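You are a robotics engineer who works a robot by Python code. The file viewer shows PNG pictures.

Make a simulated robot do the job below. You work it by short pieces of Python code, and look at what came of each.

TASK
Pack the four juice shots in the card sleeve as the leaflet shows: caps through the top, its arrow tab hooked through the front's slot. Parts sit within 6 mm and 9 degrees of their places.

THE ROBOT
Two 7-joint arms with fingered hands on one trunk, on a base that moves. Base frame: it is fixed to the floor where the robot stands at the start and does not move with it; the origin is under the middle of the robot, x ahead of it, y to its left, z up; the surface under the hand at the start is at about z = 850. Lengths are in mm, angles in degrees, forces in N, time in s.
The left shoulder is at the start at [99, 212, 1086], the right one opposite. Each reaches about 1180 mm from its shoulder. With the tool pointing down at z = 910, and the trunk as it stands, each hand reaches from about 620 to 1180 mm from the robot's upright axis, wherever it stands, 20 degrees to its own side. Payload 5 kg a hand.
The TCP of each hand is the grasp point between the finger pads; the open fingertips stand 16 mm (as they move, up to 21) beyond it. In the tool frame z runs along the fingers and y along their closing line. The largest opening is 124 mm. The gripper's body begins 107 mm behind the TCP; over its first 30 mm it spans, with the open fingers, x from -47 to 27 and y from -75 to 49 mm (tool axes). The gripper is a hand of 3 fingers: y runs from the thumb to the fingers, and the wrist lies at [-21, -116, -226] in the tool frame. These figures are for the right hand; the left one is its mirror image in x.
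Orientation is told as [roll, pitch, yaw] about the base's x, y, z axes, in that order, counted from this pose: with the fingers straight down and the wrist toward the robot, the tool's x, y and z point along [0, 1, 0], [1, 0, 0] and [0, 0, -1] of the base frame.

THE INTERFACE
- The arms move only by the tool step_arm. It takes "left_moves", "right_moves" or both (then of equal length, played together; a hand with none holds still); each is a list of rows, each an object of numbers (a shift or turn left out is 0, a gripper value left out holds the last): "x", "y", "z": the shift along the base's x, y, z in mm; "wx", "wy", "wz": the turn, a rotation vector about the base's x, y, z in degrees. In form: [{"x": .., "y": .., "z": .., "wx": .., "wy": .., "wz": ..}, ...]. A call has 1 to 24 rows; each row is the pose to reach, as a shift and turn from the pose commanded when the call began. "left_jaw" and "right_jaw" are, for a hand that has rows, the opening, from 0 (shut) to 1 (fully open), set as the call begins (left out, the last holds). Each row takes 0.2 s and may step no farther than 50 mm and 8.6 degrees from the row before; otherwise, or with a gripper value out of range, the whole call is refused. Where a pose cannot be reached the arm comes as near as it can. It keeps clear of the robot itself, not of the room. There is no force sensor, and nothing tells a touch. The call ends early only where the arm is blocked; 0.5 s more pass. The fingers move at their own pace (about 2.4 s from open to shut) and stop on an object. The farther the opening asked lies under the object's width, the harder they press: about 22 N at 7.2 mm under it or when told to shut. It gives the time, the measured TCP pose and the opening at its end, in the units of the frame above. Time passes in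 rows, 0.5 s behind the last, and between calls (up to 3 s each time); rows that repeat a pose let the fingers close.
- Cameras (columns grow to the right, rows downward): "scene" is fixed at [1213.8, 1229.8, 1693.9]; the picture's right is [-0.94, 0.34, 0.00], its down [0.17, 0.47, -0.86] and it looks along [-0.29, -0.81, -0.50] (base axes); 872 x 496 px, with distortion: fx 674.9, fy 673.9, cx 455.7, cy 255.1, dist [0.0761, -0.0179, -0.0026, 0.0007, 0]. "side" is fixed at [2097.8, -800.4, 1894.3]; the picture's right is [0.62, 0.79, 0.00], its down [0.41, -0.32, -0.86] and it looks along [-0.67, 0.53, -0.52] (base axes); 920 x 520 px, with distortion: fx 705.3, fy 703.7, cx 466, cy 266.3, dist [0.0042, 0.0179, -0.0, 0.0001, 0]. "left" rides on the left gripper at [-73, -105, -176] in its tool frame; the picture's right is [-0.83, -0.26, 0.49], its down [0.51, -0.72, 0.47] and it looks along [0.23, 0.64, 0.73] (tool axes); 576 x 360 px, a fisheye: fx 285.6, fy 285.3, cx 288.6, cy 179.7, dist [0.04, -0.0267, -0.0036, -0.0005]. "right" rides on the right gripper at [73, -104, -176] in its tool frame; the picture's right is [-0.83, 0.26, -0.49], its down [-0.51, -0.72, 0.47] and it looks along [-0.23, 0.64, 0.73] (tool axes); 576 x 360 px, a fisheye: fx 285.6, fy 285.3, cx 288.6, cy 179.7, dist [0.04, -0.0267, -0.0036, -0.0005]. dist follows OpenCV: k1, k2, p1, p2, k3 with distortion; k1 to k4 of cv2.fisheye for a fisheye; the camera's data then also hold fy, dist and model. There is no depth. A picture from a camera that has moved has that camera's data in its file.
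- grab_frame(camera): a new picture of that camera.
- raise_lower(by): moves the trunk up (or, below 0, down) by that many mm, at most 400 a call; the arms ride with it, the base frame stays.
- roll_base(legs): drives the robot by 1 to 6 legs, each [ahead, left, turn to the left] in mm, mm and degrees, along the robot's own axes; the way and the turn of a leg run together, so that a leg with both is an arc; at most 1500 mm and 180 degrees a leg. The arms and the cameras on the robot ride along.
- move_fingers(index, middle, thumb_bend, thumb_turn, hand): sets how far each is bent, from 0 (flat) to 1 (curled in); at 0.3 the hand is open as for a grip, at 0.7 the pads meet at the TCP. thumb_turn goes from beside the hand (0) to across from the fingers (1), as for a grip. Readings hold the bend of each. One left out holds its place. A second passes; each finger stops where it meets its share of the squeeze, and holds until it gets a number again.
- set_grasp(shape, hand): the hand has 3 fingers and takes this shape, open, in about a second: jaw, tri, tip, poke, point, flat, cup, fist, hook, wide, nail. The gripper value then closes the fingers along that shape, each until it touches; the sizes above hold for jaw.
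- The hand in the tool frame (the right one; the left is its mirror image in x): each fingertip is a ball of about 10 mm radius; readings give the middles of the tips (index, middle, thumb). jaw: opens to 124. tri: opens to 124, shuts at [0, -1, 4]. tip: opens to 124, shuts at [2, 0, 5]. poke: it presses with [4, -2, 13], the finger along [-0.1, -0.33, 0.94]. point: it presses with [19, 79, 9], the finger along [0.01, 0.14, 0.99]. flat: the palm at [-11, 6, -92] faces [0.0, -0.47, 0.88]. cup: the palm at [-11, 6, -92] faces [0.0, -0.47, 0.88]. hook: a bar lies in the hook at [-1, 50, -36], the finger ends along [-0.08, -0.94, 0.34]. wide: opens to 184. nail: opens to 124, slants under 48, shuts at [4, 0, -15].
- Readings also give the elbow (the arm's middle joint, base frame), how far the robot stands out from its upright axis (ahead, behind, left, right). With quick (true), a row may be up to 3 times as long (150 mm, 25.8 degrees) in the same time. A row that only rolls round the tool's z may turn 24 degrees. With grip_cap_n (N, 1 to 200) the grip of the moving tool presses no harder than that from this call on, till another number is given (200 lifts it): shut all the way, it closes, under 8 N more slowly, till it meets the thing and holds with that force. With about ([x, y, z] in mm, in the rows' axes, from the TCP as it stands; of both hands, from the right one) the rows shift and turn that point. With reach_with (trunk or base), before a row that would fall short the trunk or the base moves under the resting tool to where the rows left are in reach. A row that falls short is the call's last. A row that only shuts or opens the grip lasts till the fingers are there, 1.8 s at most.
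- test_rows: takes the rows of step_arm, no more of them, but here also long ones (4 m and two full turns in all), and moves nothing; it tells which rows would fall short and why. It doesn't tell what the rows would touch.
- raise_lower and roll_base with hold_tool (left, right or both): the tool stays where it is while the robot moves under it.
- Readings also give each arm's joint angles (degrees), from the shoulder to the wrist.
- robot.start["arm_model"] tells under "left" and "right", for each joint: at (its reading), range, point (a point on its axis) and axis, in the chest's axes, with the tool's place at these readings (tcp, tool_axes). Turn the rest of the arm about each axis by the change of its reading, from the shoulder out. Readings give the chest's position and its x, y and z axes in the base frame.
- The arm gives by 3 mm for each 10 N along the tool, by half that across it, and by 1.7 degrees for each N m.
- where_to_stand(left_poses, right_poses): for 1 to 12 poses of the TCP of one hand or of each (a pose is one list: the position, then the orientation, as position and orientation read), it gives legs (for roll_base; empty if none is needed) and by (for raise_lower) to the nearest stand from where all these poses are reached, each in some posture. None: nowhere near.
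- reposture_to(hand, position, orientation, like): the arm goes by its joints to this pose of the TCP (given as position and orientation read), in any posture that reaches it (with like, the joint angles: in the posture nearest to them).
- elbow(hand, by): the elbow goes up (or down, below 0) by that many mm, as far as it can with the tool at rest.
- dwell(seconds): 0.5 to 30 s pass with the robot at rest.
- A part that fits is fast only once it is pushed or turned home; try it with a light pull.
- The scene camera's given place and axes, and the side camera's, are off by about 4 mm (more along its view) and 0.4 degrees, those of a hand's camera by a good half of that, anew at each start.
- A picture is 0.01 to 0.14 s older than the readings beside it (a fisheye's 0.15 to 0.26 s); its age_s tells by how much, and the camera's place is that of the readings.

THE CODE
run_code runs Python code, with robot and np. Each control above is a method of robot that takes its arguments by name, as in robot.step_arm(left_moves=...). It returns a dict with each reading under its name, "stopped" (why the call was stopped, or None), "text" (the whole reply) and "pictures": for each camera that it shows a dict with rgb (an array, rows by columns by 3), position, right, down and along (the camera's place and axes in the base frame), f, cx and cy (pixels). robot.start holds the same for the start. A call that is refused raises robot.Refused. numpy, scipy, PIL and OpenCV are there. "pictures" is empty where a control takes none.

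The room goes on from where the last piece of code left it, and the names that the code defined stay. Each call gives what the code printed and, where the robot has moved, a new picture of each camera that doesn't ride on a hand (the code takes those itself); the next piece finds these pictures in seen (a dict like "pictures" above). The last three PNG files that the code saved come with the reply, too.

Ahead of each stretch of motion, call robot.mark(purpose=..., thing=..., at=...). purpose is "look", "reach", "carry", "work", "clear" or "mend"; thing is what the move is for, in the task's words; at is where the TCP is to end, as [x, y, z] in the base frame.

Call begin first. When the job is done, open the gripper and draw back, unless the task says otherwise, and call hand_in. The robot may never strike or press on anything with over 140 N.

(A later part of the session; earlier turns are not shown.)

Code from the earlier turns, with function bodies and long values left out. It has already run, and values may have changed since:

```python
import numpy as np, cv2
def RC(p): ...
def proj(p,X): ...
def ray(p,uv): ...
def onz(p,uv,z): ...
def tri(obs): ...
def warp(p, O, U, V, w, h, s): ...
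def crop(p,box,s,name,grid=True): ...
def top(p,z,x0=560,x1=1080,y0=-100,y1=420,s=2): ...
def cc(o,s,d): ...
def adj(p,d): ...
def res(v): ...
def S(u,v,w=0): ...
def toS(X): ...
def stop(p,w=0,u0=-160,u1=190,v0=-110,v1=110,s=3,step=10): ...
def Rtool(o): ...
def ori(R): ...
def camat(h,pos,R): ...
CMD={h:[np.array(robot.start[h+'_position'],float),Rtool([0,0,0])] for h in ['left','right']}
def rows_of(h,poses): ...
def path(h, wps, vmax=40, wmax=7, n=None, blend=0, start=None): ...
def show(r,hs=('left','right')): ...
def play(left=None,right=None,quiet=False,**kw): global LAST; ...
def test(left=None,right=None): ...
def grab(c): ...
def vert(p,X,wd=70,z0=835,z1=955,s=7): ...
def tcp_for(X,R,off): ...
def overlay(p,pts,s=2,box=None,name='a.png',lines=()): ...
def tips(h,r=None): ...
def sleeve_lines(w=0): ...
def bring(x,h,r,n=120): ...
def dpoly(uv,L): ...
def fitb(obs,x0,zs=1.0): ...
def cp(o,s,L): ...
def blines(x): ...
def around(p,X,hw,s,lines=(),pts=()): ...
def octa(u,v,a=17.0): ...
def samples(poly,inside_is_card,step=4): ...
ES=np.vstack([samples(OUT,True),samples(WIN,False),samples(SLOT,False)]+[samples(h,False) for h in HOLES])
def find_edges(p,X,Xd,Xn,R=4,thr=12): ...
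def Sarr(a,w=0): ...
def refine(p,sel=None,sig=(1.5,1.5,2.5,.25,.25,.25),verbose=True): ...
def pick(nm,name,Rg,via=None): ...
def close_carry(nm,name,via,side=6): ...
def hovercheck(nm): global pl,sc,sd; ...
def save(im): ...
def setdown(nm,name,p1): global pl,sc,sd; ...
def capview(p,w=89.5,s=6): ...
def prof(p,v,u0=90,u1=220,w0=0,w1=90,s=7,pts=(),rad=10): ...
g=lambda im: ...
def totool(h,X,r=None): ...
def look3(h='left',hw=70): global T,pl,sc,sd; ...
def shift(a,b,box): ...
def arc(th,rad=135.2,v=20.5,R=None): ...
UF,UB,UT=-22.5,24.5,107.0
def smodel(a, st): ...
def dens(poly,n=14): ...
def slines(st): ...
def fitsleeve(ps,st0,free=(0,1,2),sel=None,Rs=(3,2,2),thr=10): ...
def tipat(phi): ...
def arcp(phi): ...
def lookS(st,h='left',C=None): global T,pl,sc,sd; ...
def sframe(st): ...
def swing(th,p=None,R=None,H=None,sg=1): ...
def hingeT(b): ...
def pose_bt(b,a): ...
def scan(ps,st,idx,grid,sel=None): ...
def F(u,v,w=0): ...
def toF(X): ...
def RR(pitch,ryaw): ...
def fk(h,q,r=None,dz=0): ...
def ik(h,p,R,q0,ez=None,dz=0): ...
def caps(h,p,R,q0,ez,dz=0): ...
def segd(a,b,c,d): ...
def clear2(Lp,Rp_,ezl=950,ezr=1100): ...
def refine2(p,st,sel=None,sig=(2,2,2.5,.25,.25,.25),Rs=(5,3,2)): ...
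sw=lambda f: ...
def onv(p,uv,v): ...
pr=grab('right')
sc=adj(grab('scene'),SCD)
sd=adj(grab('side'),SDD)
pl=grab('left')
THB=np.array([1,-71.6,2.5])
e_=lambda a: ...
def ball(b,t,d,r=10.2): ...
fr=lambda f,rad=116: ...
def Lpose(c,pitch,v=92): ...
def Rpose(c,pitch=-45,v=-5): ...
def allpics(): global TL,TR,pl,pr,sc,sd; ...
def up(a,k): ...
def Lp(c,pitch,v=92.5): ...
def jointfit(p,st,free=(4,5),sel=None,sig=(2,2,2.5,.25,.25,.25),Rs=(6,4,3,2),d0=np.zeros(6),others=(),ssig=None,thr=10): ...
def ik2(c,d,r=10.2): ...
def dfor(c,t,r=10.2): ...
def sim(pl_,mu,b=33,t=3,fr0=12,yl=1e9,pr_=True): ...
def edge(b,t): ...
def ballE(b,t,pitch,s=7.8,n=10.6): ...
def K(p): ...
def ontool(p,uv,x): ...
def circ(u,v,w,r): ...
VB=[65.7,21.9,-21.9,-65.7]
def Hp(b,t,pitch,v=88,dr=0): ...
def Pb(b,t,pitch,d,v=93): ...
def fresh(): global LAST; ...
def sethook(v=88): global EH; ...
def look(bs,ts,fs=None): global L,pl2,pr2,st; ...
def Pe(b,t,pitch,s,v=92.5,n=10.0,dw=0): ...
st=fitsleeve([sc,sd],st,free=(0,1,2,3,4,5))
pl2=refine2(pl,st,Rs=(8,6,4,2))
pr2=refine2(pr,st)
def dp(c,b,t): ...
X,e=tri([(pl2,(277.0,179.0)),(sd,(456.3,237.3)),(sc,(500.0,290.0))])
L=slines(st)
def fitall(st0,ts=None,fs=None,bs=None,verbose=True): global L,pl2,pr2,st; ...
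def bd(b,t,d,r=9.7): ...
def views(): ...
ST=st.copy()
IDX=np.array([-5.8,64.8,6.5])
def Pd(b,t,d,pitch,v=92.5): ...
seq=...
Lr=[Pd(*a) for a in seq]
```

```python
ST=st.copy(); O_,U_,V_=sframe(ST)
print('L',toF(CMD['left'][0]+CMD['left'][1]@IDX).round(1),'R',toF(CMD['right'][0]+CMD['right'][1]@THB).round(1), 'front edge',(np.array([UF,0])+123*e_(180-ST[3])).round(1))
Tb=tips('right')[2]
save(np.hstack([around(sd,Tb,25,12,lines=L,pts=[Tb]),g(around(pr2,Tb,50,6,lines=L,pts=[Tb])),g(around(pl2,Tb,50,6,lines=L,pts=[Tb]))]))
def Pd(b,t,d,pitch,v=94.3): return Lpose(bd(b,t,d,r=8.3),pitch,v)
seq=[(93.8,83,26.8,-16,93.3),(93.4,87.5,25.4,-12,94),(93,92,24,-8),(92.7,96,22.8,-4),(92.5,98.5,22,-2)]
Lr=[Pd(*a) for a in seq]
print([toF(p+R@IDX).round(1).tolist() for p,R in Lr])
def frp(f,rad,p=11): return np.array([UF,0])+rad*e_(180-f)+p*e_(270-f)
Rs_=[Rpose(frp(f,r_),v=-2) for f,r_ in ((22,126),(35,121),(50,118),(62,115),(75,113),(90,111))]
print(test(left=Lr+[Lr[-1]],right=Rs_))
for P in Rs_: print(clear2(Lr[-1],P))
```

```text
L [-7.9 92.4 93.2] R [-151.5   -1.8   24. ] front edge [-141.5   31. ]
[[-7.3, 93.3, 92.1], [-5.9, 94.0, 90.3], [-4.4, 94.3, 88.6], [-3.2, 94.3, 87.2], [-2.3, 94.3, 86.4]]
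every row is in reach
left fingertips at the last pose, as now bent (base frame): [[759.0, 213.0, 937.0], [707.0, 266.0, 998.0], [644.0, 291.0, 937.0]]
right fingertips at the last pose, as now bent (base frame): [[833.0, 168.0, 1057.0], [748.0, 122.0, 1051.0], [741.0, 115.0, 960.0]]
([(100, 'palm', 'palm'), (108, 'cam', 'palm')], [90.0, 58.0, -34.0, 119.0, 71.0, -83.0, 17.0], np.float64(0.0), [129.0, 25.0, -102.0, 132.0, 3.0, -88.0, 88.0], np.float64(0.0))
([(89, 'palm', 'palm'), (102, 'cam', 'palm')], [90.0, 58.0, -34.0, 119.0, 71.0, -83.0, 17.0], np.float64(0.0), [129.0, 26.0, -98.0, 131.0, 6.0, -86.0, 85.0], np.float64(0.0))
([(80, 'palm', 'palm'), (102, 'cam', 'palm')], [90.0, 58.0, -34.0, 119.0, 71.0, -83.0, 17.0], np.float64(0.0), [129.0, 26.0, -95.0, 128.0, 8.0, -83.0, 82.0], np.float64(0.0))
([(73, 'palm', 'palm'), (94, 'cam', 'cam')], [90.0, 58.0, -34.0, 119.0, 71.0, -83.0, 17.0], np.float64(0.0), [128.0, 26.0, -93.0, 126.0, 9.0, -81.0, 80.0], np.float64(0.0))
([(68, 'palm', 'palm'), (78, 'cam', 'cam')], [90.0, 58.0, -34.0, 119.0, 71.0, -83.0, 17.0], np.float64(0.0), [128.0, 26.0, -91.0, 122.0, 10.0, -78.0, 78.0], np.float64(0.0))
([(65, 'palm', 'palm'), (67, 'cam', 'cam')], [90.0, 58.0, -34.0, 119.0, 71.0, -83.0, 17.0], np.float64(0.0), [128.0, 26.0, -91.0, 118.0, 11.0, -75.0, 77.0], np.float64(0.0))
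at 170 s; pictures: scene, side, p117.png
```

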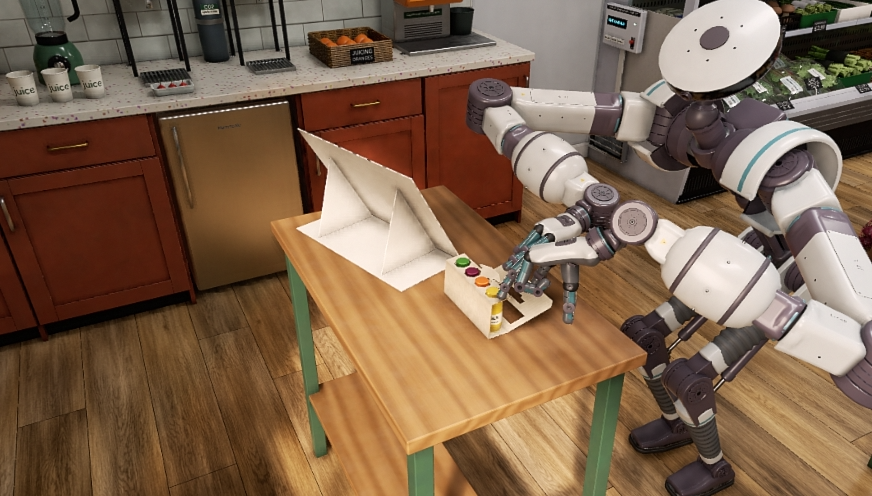

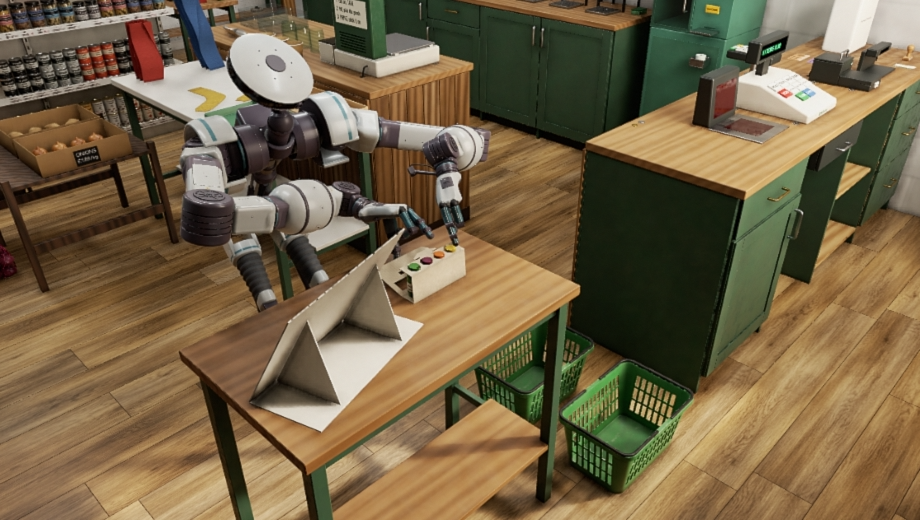

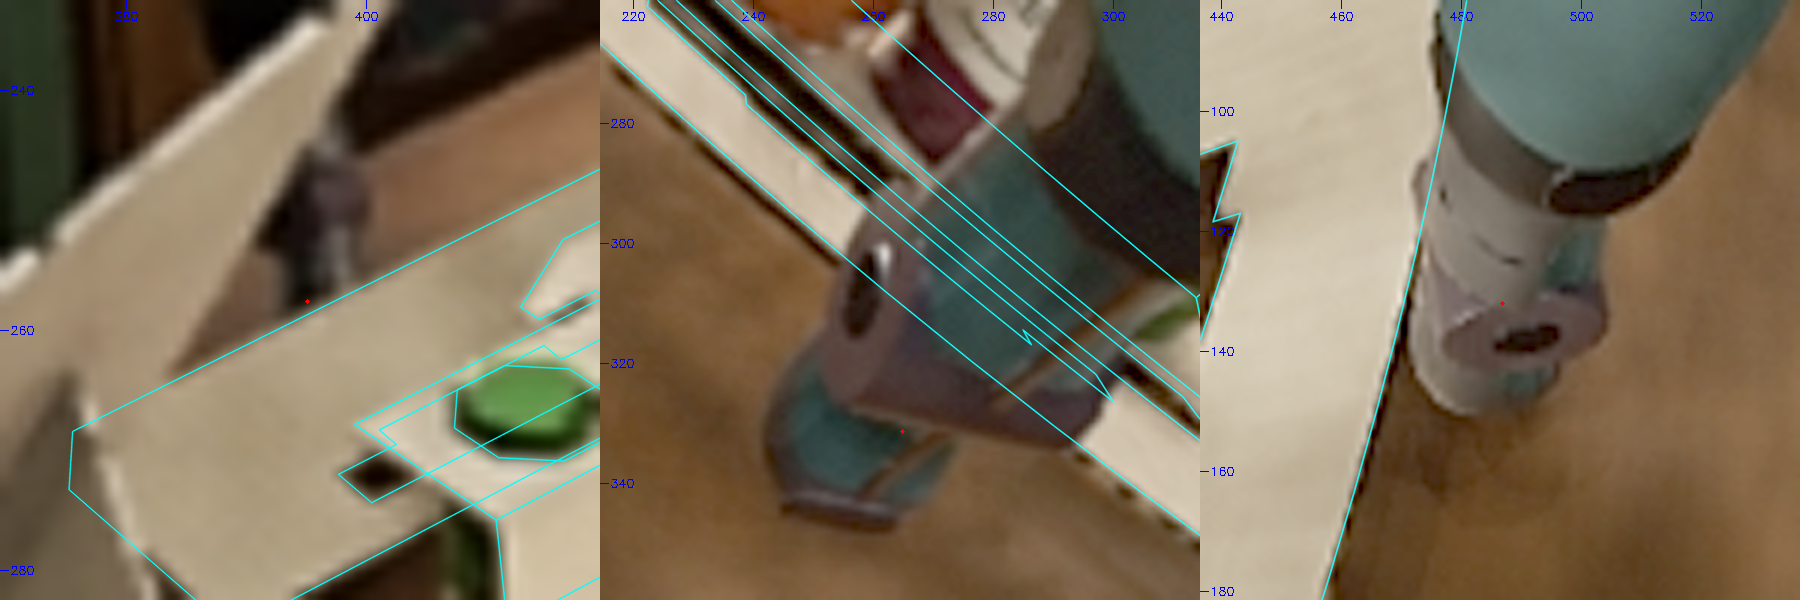

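```python
Xt,e=tri([(pr2,(257,333)),(pl2,(484,138)),(sd,(395.3,259.7))]); print('thumb ball',toF(Xt).round(1),e,'tool',(CMD['right'][1].T@(Xt-CMD['right'][0])).round(1))
def fedge(f): return np.array([UF,0])+123*e_(180-f)
f0=ST[3]; Rr0=CMD['right'][1]; c=fedge(f0); EF=Rr0.T@(F(c[0],-2,c[1])-CMD['right'][0])
def Fp(f,bias,R=None,dp_=0):
    R=Rr0 if R is None else R; c=np.array([UF,0])+(123-bias)*e_(180-f)+dp_*e_(90-f); return (tcp_for(F(c[0],-2,c[1]),R,EF),R)
off=toF(Xt)[[0,2]]-c; print('ball-edge',off.round(1))
fs=[(f0,0),(f0,0),(f0,0.5),(16,1.5),(20,2.2),(26,2.8),(33,3),(41,3),(49,3),(56,3),(60.5,3),(62,3)]
Rr=[Fp(*a) for a in fs]
robot.mark(purpose='work',thing='top and front of the card sleeve',at=[float(x) for x in Rr[-1][0]])
play(left=Lr,right=Rr)
allpics()
fitall(st,ts=list(range(76,112)),bs=range(86,102,2),fs=range(10,72,1))
views()
```

```text
thumb ball [-150.8   -2.    18.7] [array([1.2, 0.8]), array([ 1.6, -0.6]), array([0.8, 0.1])] tool [  1.8 -74.8   6.7]
ball-edge [ -9.3 -12.3]
t 172.9 stopped None
  left [705.8, 253.3, 941.7] [1.1, -1.9, -31.0] gap 121.3 err [ 0.2 -0.5  1.5] j [96.6, 61.9, -43.3, 119.0, 73.8, -77.3, 18.2] tips [[-7.3, 64.5, 5.3], [12.1, -3.6, -57.2], [0.0, -71.9, 1.6]]
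  right [731.3, 133.6, 998.7] [-16.1, -42.4, 30.3] gap 112.6 err [ 0.2 -0.1  0.4] j [138.5, 24.9, -102.3, 125.6, 12.5, -79.9, 88.8] tips [[-0.6, 71.1, 2.8], [-12.7, -4.2, -57.2], [-0.2, -72.0, 2.2]]
L idx [-3.6 92.5 89.4] R thumb [-89.1  -3.   99.6]
[(np.int64(328), (92, 100)), (np.int64(316), (94, 100)), (np.int64(309), (92, 97)), (np.int64(294), (94, 97))]
[(np.int64(314), (62,)), (np.int64(300), (63,)), (np.int64(272), (64,)), (np.int64(249), (61,))]
sleeve [-12.06   0.12   1.39  61.69  93.82  97.4 ] [344, 347] 0.26
refine [-22.49   7.21   9.45   0.1   -5.45   1.71  -1.1 ] 128 0.16
refine [-2.05  0.12  0.73 -0.41 -0.07 -0.18 -0.21] 70 0.15
[(np.int64(291), (99,)), (np.int64(281), (98,)), (np.int64(281), (96,)), (np.int64(280), (97,))]
sleeve [-12.06   0.12   1.39  61.63  93.9   97.44] [169, 115, 343, 347] 0.38
refine [-8.34  0.88  1.69  0.46 -1.22  0.26 -0.19] 214 0.27
refine [-2.25  0.36 -0.26 -0.37 -0.47 -0.2   0.09] 114 0.39
sleeve [-12.06   0.12   1.39  61.61  93.9   97.42] [223, 122, 344, 348] 0.26
refine [-8.25  0.91  1.58  0.45 -1.2   0.25 -0.18] 214 0.28
refine [-1.88  0.55 -0.68 -0.47 -0.38 -0.18  0.06] 116 0.41
at 173 s; pictures: scene, side, p118.png, p119.png
```

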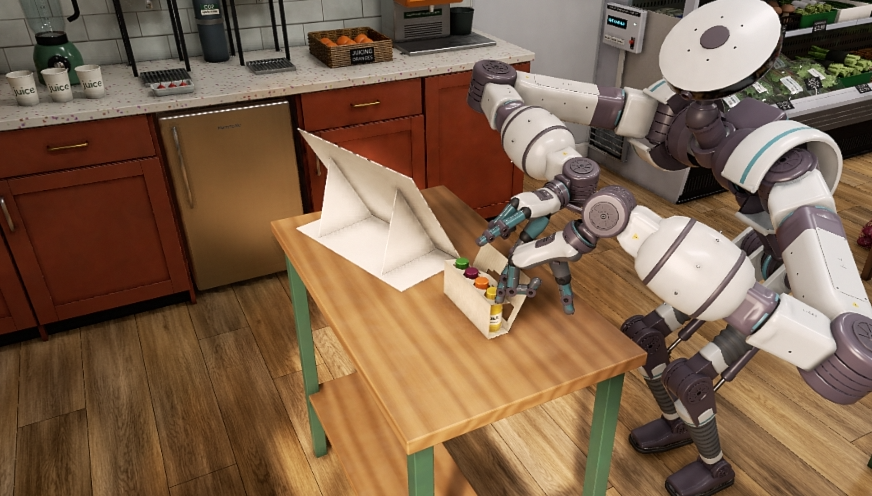

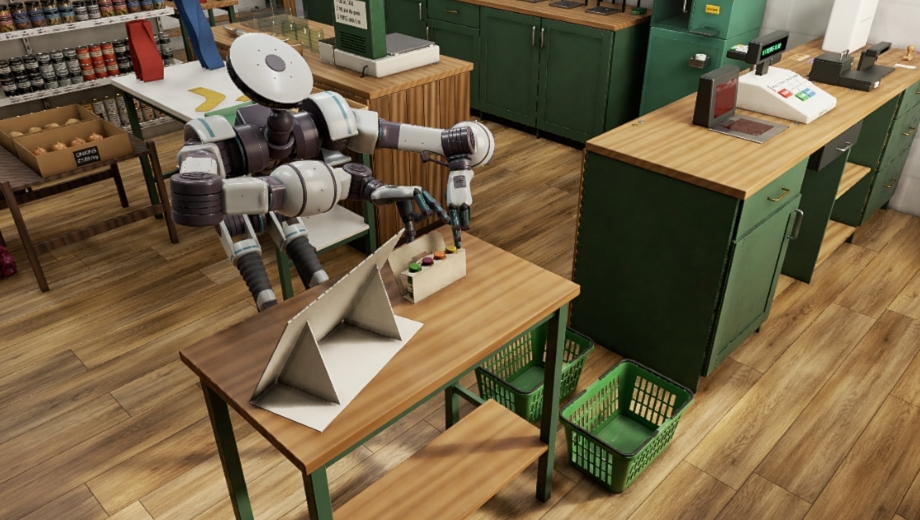

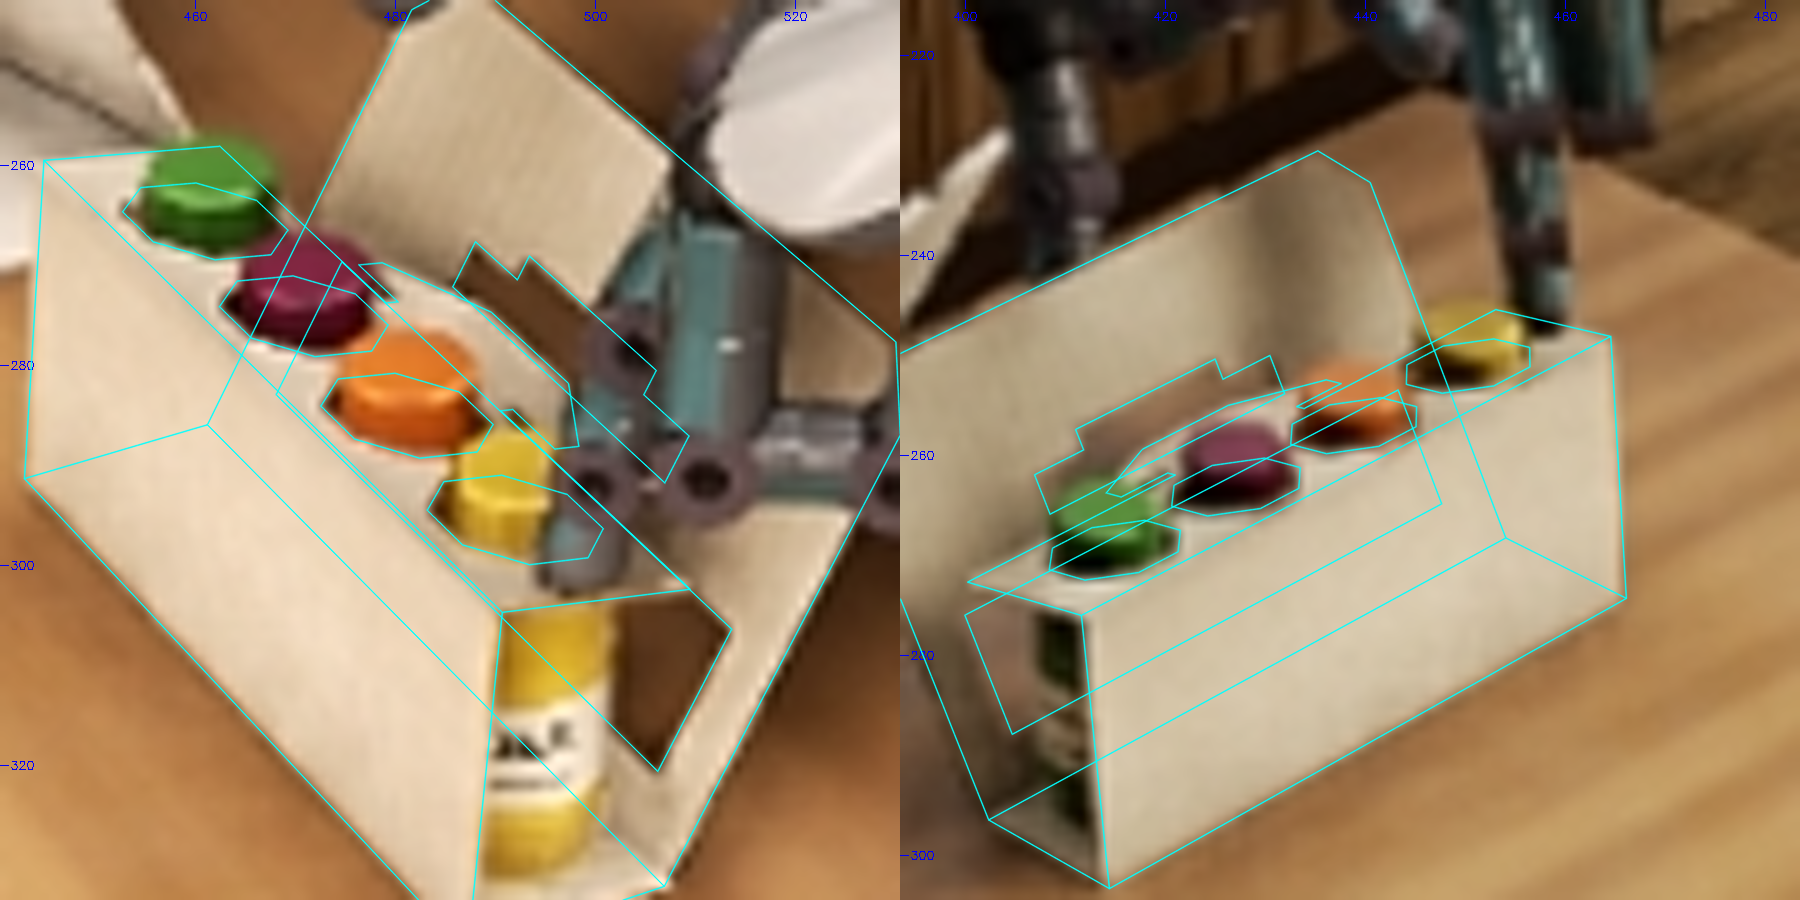

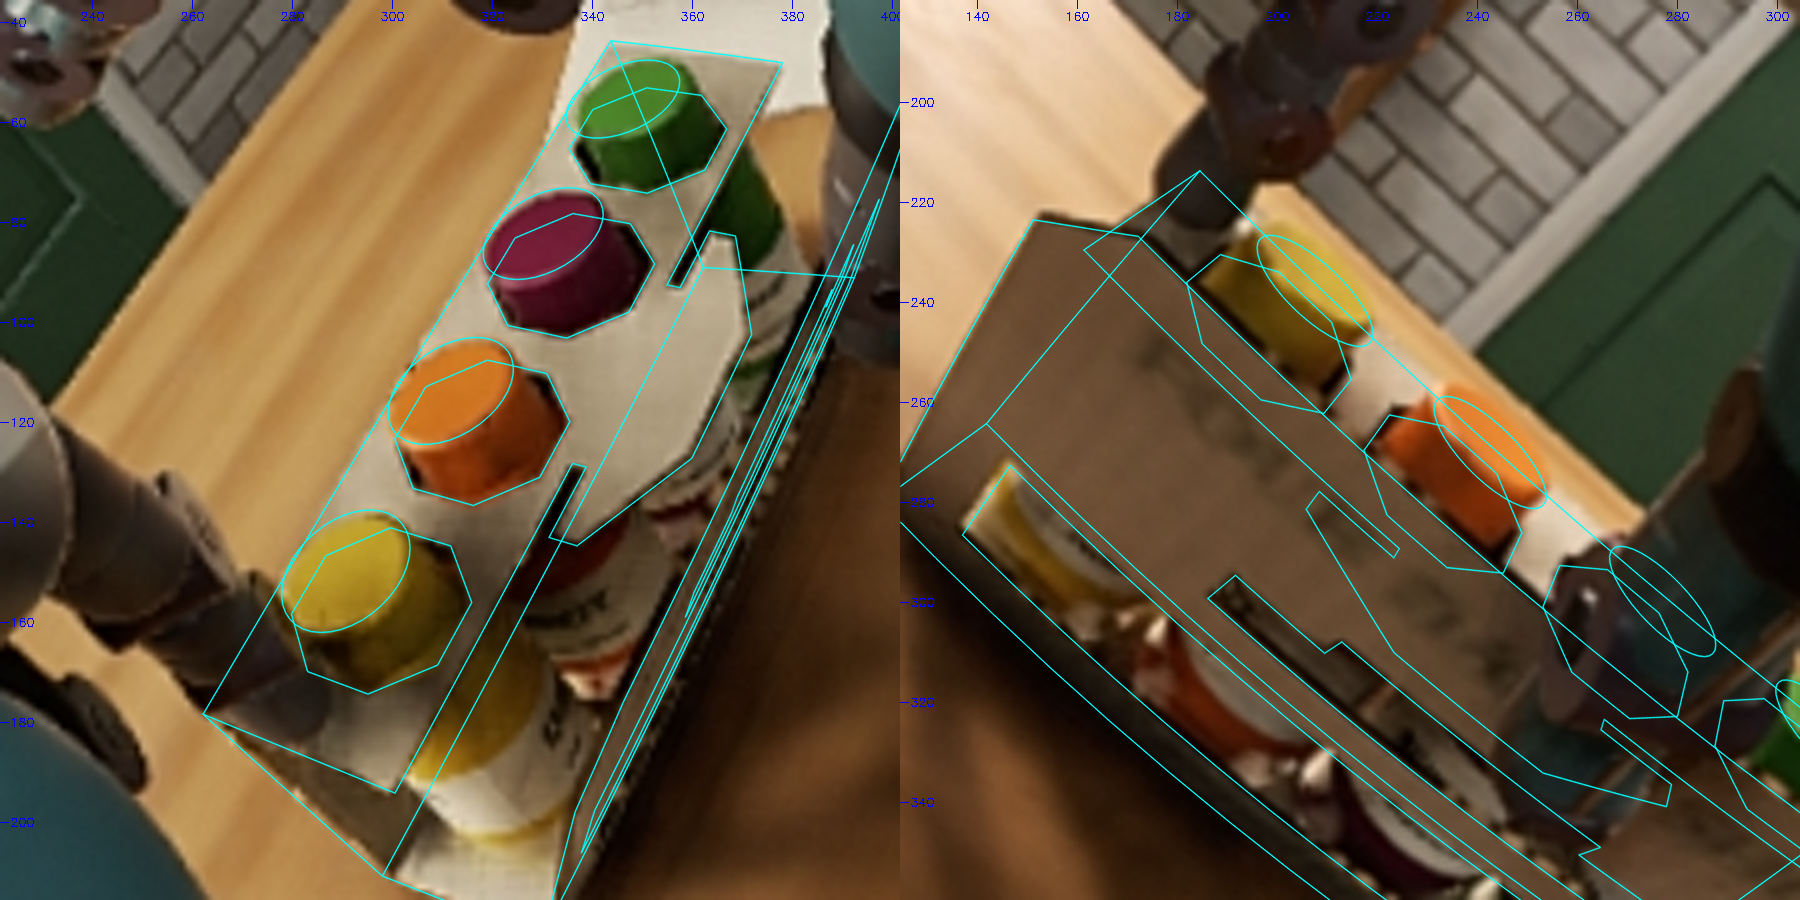

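```python
allpics()
s=fitsleeve([sc,sd],st,free=(0,1,2,3,4,5))
# left camera: fit on the top's outline plus the front's edge and the back's edges
pl2,s2,d=jointfit(pl,s,d0=np.array([-1.5,1.5,1.0,0,0,0]),others=[sc,sd],free=(0,1,2,3,4,5),Rs=(5,3,2),sig=(1.5,1.5,1.5,.15,.15,.15),sel=(ES[:,0]>UB)|(ES[:,0]<-128))
st=s; L=slines(s)
def slotr(s):
    return [round(np.linalg.norm(np.array([UB,0])+82.5*e_(s[4])+d_*e_(s[4]+s[5])-[UF,0]),1) for d_ in (67,61,54,48)]
print(slotr(s),slotr(s2))
save(np.hstack([around(sc,F(-30,0,70),30,15,lines=L),around(sc,F(-30,0,70),30,15)]))
save(np.hstack([around(pl2,F(-20,10,75),90,5,lines=slines(s2)),g(around(pr,F(-45,10,70),90,5,lines=L))]))
```

```text
L idx [-3.6 92.5 89.4] R thumb [-89.1  -3.   99.6]
sleeve [-12.31   0.08   1.31  61.51  92.85  97.26] [333, 343] 0.25
joint [-2.89  2.51  1.74  0.08 -0.    0.06] [-11.97  -0.31   1.32  61.    92.9   96.9 ] 165 0.37
[np.float64(74.3), np.float64(73.7), np.float64(73.6), np.float64(74.1)] [np.float64(74.7), np.float64(74.1), np.float64(73.9), np.float64(74.4)]
at 175 s; pictures: p120.png, p121.png
```

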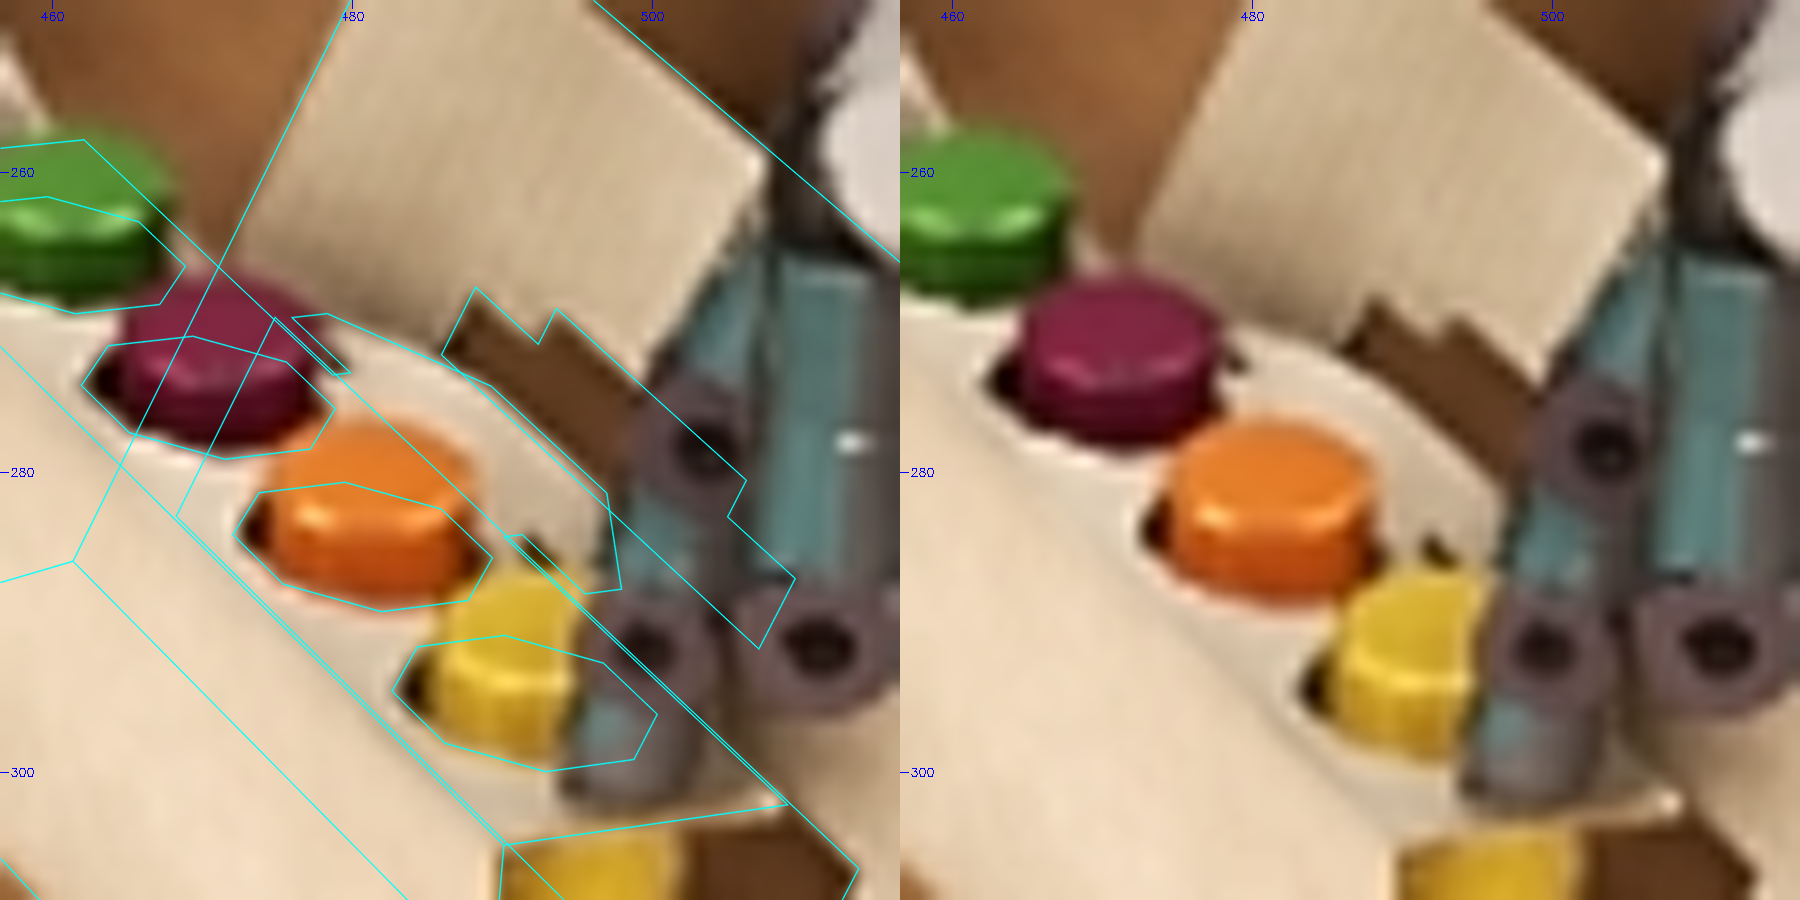

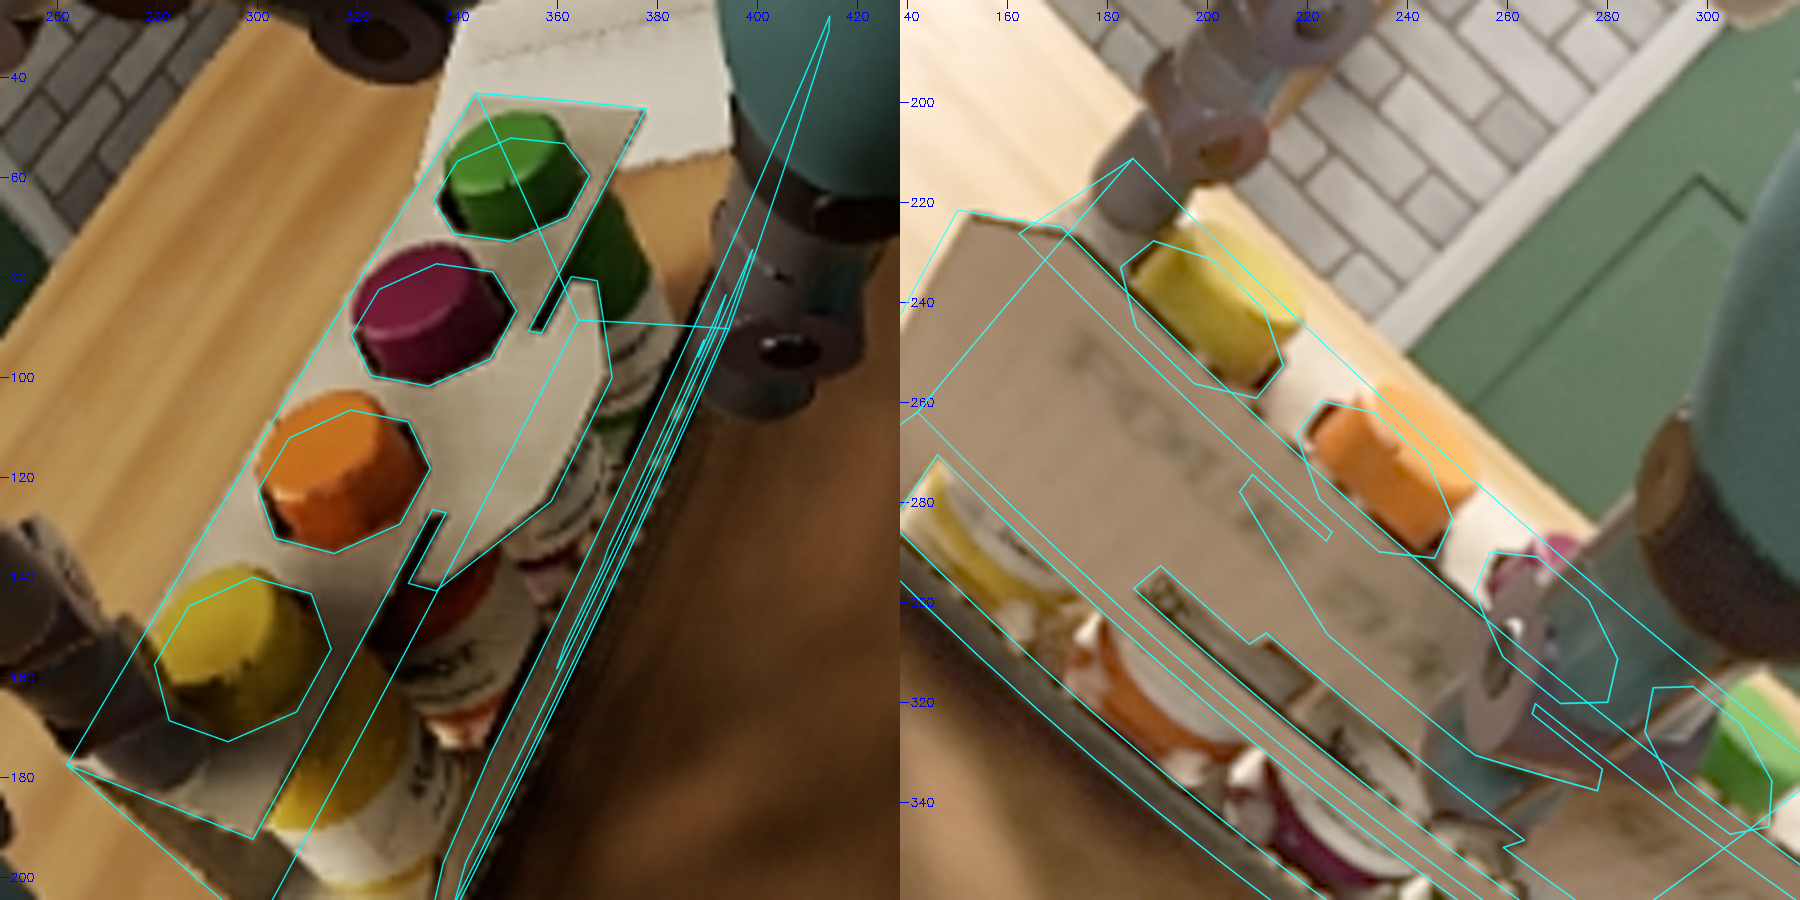

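```python
ST=s.copy(); O_,U_,V_=sframe(ST)
THB2=np.array([1.8,-74.8,6.7])
def Tp(f,h,p): c=frp(f,h,p); return (tcp_for(F(c[0],-2.5,c[1]),Rr0,THB2),Rr0)
print(toF(CMD['right'][0]+Rr0@THB2).round(1), frp(61.5,114,14.1).round(1))
Rr=[Tp(63,113.7,13.9),Tp(66,113.2,13.4),Tp(69.5,112.6,12.7),Tp(72.5,112.1,12),Tp(75,111.7,11.5),Tp(76,111.5,11.3)]
pL,RL=CMD['left']
Lr=[(pL+[0,0,-1.0],RL),(pL+[0,0,-1.5],RL)]
robot.mark(purpose='work',thing="front's slot over the arrow tab",at=[float(x) for x in Rr[-1][0]])
play(left=Lr,right=Rr)
def fit3(fs,bs=range(88,99,1),ts=range(88,110,1)):
    global st,L,pl2
    allpics()
    s=scan([sc,sd],st,(3,),[(f,) for f in fs],sel=ES[:,0]<UF)
    s=scan([sc,sd],s,(4,5),[(b,t) for b in bs[::2] for t in ts[::2]],sel=ES[:,0]>UB)
    s=fitsleeve([sc,sd],s,free=(0,1,2,3,4,5))
    pl2,s2,d=jointfit(pl,s,d0=np.array([-2.5,2.2,1.5,0,0,0]),others=[sc,sd],free=(0,1,2,3,4,5),Rs=(5,3,2),sig=(1.5,1.5,1.5,.15,.15,.15))
    st=s; L=slines(s); print(slotr(s),slotr(s2))
    save(np.hstack([around(sc,F(-20,20,70),45,10,lines=L),around(sd,F(-10,0,70),45,10,lines=L)]))
    save(np.hstack([around(pl2,F(-20,10,75),90,5),g(around(pr,F(-35,10,70),90,5))]))
fit3(range(66,84))
```

```text
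[-89.9  -2.9  93.6] [-89.3  93.5]
t 177.2 stopped None
  left [705.1, 254.8, 940.9] [1.1, -2.0, -30.8] gap 121.9 err [-0.5  1.   2.2] j [96.2, 62.1, -43.4, 119.0, 73.7, -77.0, 18.1] tips [[-10.1, 64.1, 3.7], [12.1, -3.6, -57.2], [0.0, -71.9, 1.6]]
  right [760.3, 139.3, 1009.7] [-16.1, -42.4, 30.4] gap 111.7 err [ 0.2  0.9 -0.4] j [138.7, 24.7, -101.5, 121.7, 13.6, -76.4, 87.4] tips [[-0.6, 71.1, 2.8], [-12.7, -4.2, -57.2], [-0.2, -72.0, 2.2]]
L idx [-7.9 91.7 90.2] R thumb [-61.2  -2.5 110.6]
[(np.int64(228), (77,)), (np.int64(219), (78,)), (np.int64(196), (76,)), (np.int64(193), (79,))]
[(np.int64(303), (92, 100)), (np.int64(301), (92, 102)), (np.int64(300), (94, 102)), (np.int64(297), (94, 100))]
sleeve [-13.72   0.28   0.96  78.77  92.78 102.23] [327, 283] 0.25
joint [-0.16  0.92  0.84  0.35  0.13  1.41] [-14.1    0.28   0.89  79.    92.36 102.49] 154 0.38
[np.float64(68.6), np.float64(68.5), np.float64(69.0), np.float64(70.1)] [np.float64(68.6), np.float64(68.5), np.float64(69.1), np.float64(70.2)]
at 177 s; pictures: scene, side, p122.png, p123.png
```

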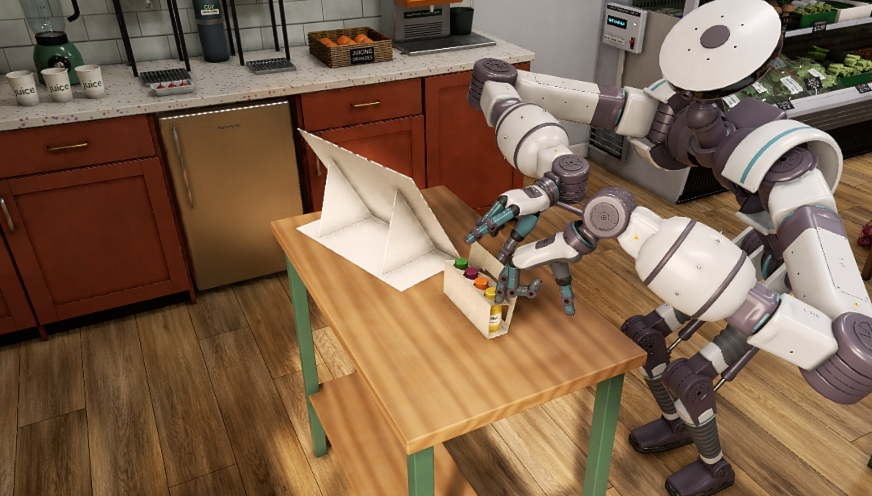

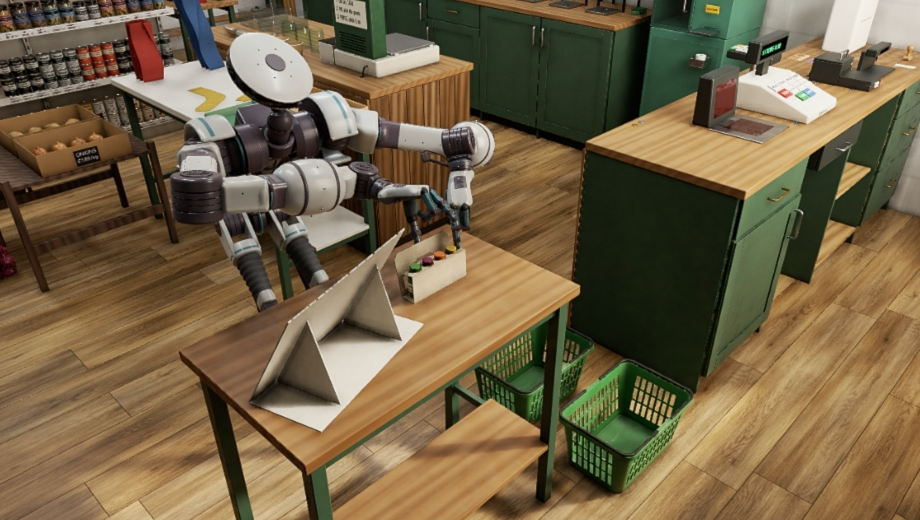

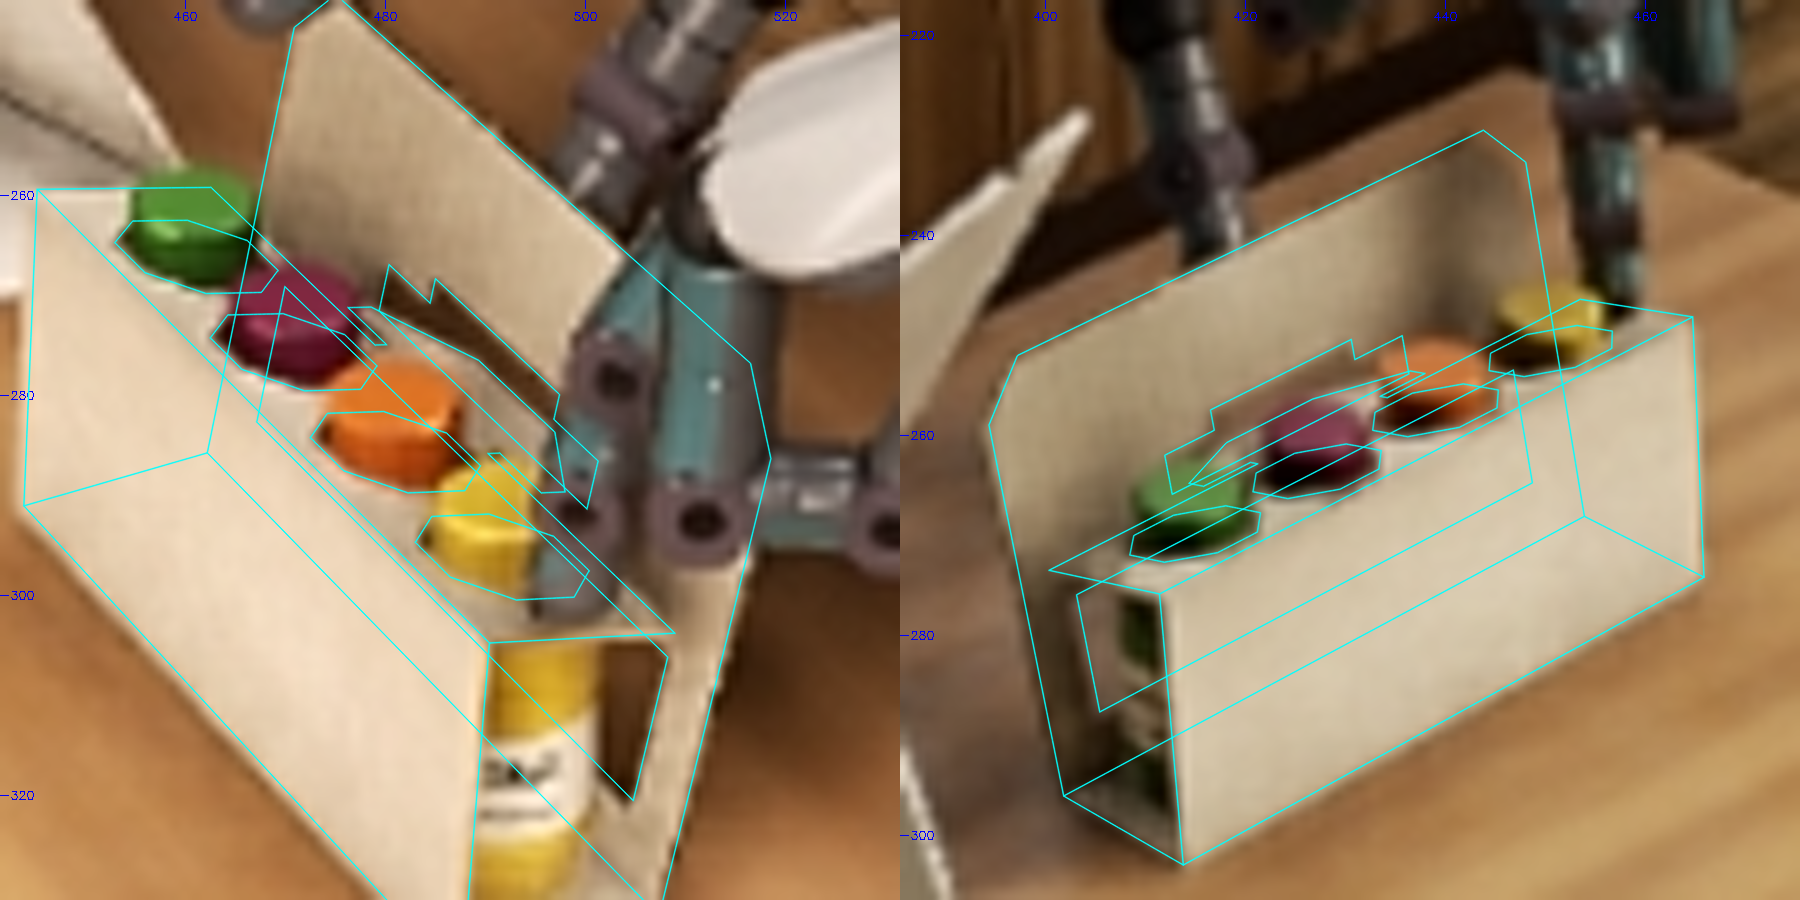

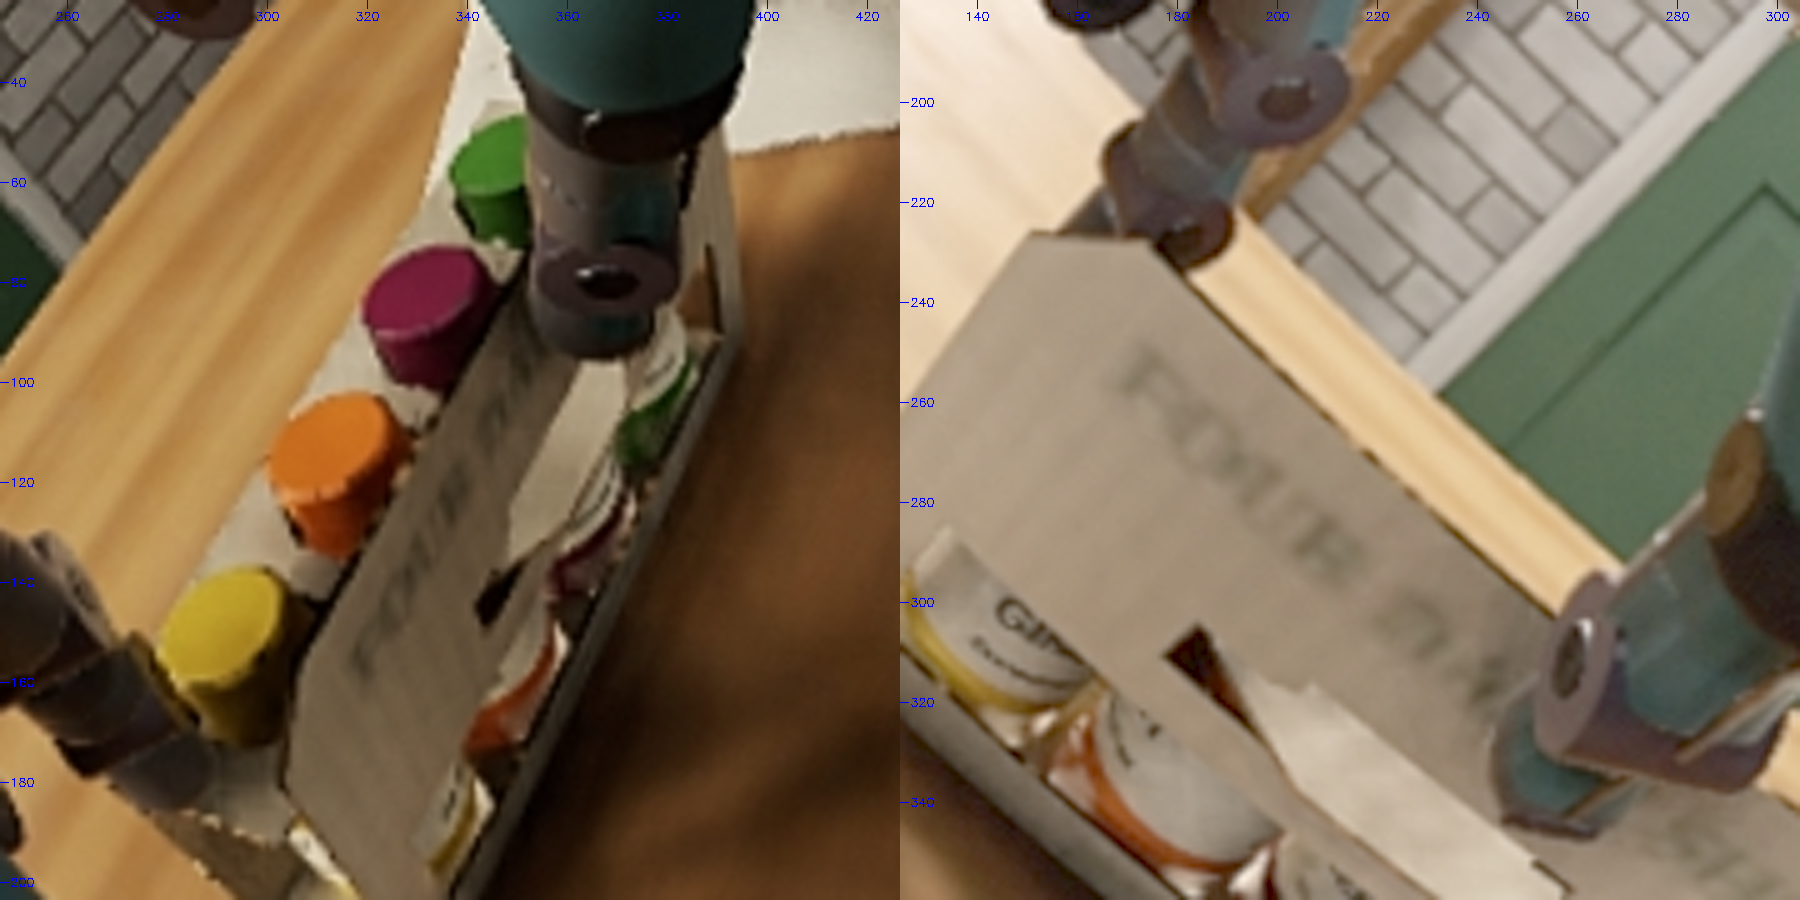

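```python
Rr=[Tp(77.5,111.3,11.1),Tp(80.5,111,10.9),Tp(83.5,110.6,10.8),Tp(86,110.3,10.8),Tp(88,110.1,10.8),Tp(89,110,10.8)]
robot.mark(purpose='work',thing="front's slot over the arrow tab",at=[float(x) for x in Rr[-1][0]])
play(right=Rr)
fit3(range(80,98))
```

```text
t 179.2 stopped None
  right [784.0, 142.4, 1016.2] [-16.1, -42.3, 30.5] gap 105.3 err [-1.1  0.4  1.7] j [139.0, 24.3, -101.3, 118.1, 14.3, -73.3, 86.4] tips [[-0.6, 71.1, 2.8], [-12.7, -4.2, -57.2], [0.6, -69.0, 2.0]]
L idx [-6.4 91.3 88.2] R thumb [-35.6  -1.4 119.2]
[(np.int64(195), (91,)), (np.int64(191), (92,)), (np.int64(167), (93,)), (np.int64(129), (90,))]
[(np.int64(283), (90, 104)), (np.int64(280), (90, 106)), (np.int64(271), (90, 102)), (np.int64(268), (90, 108))]
sleeve [-13.27   0.19   1.11  91.46  91.33 103.55] [308, 273] 0.37
joint [-8.52 -2.78  1.58  0.63 -1.08 -0.04] [-13.88  -0.4    1.24  91.6   89.58 103.06] 185 0.56
[np.float64(68.2), np.float64(68.2), np.float64(69.0), np.float64(70.2)] [np.float64(70.1), np.float64(70.2), np.float64(70.9), np.float64(72.0)]
at 179 s; pictures: scene, side, p124.png, p125.png
```

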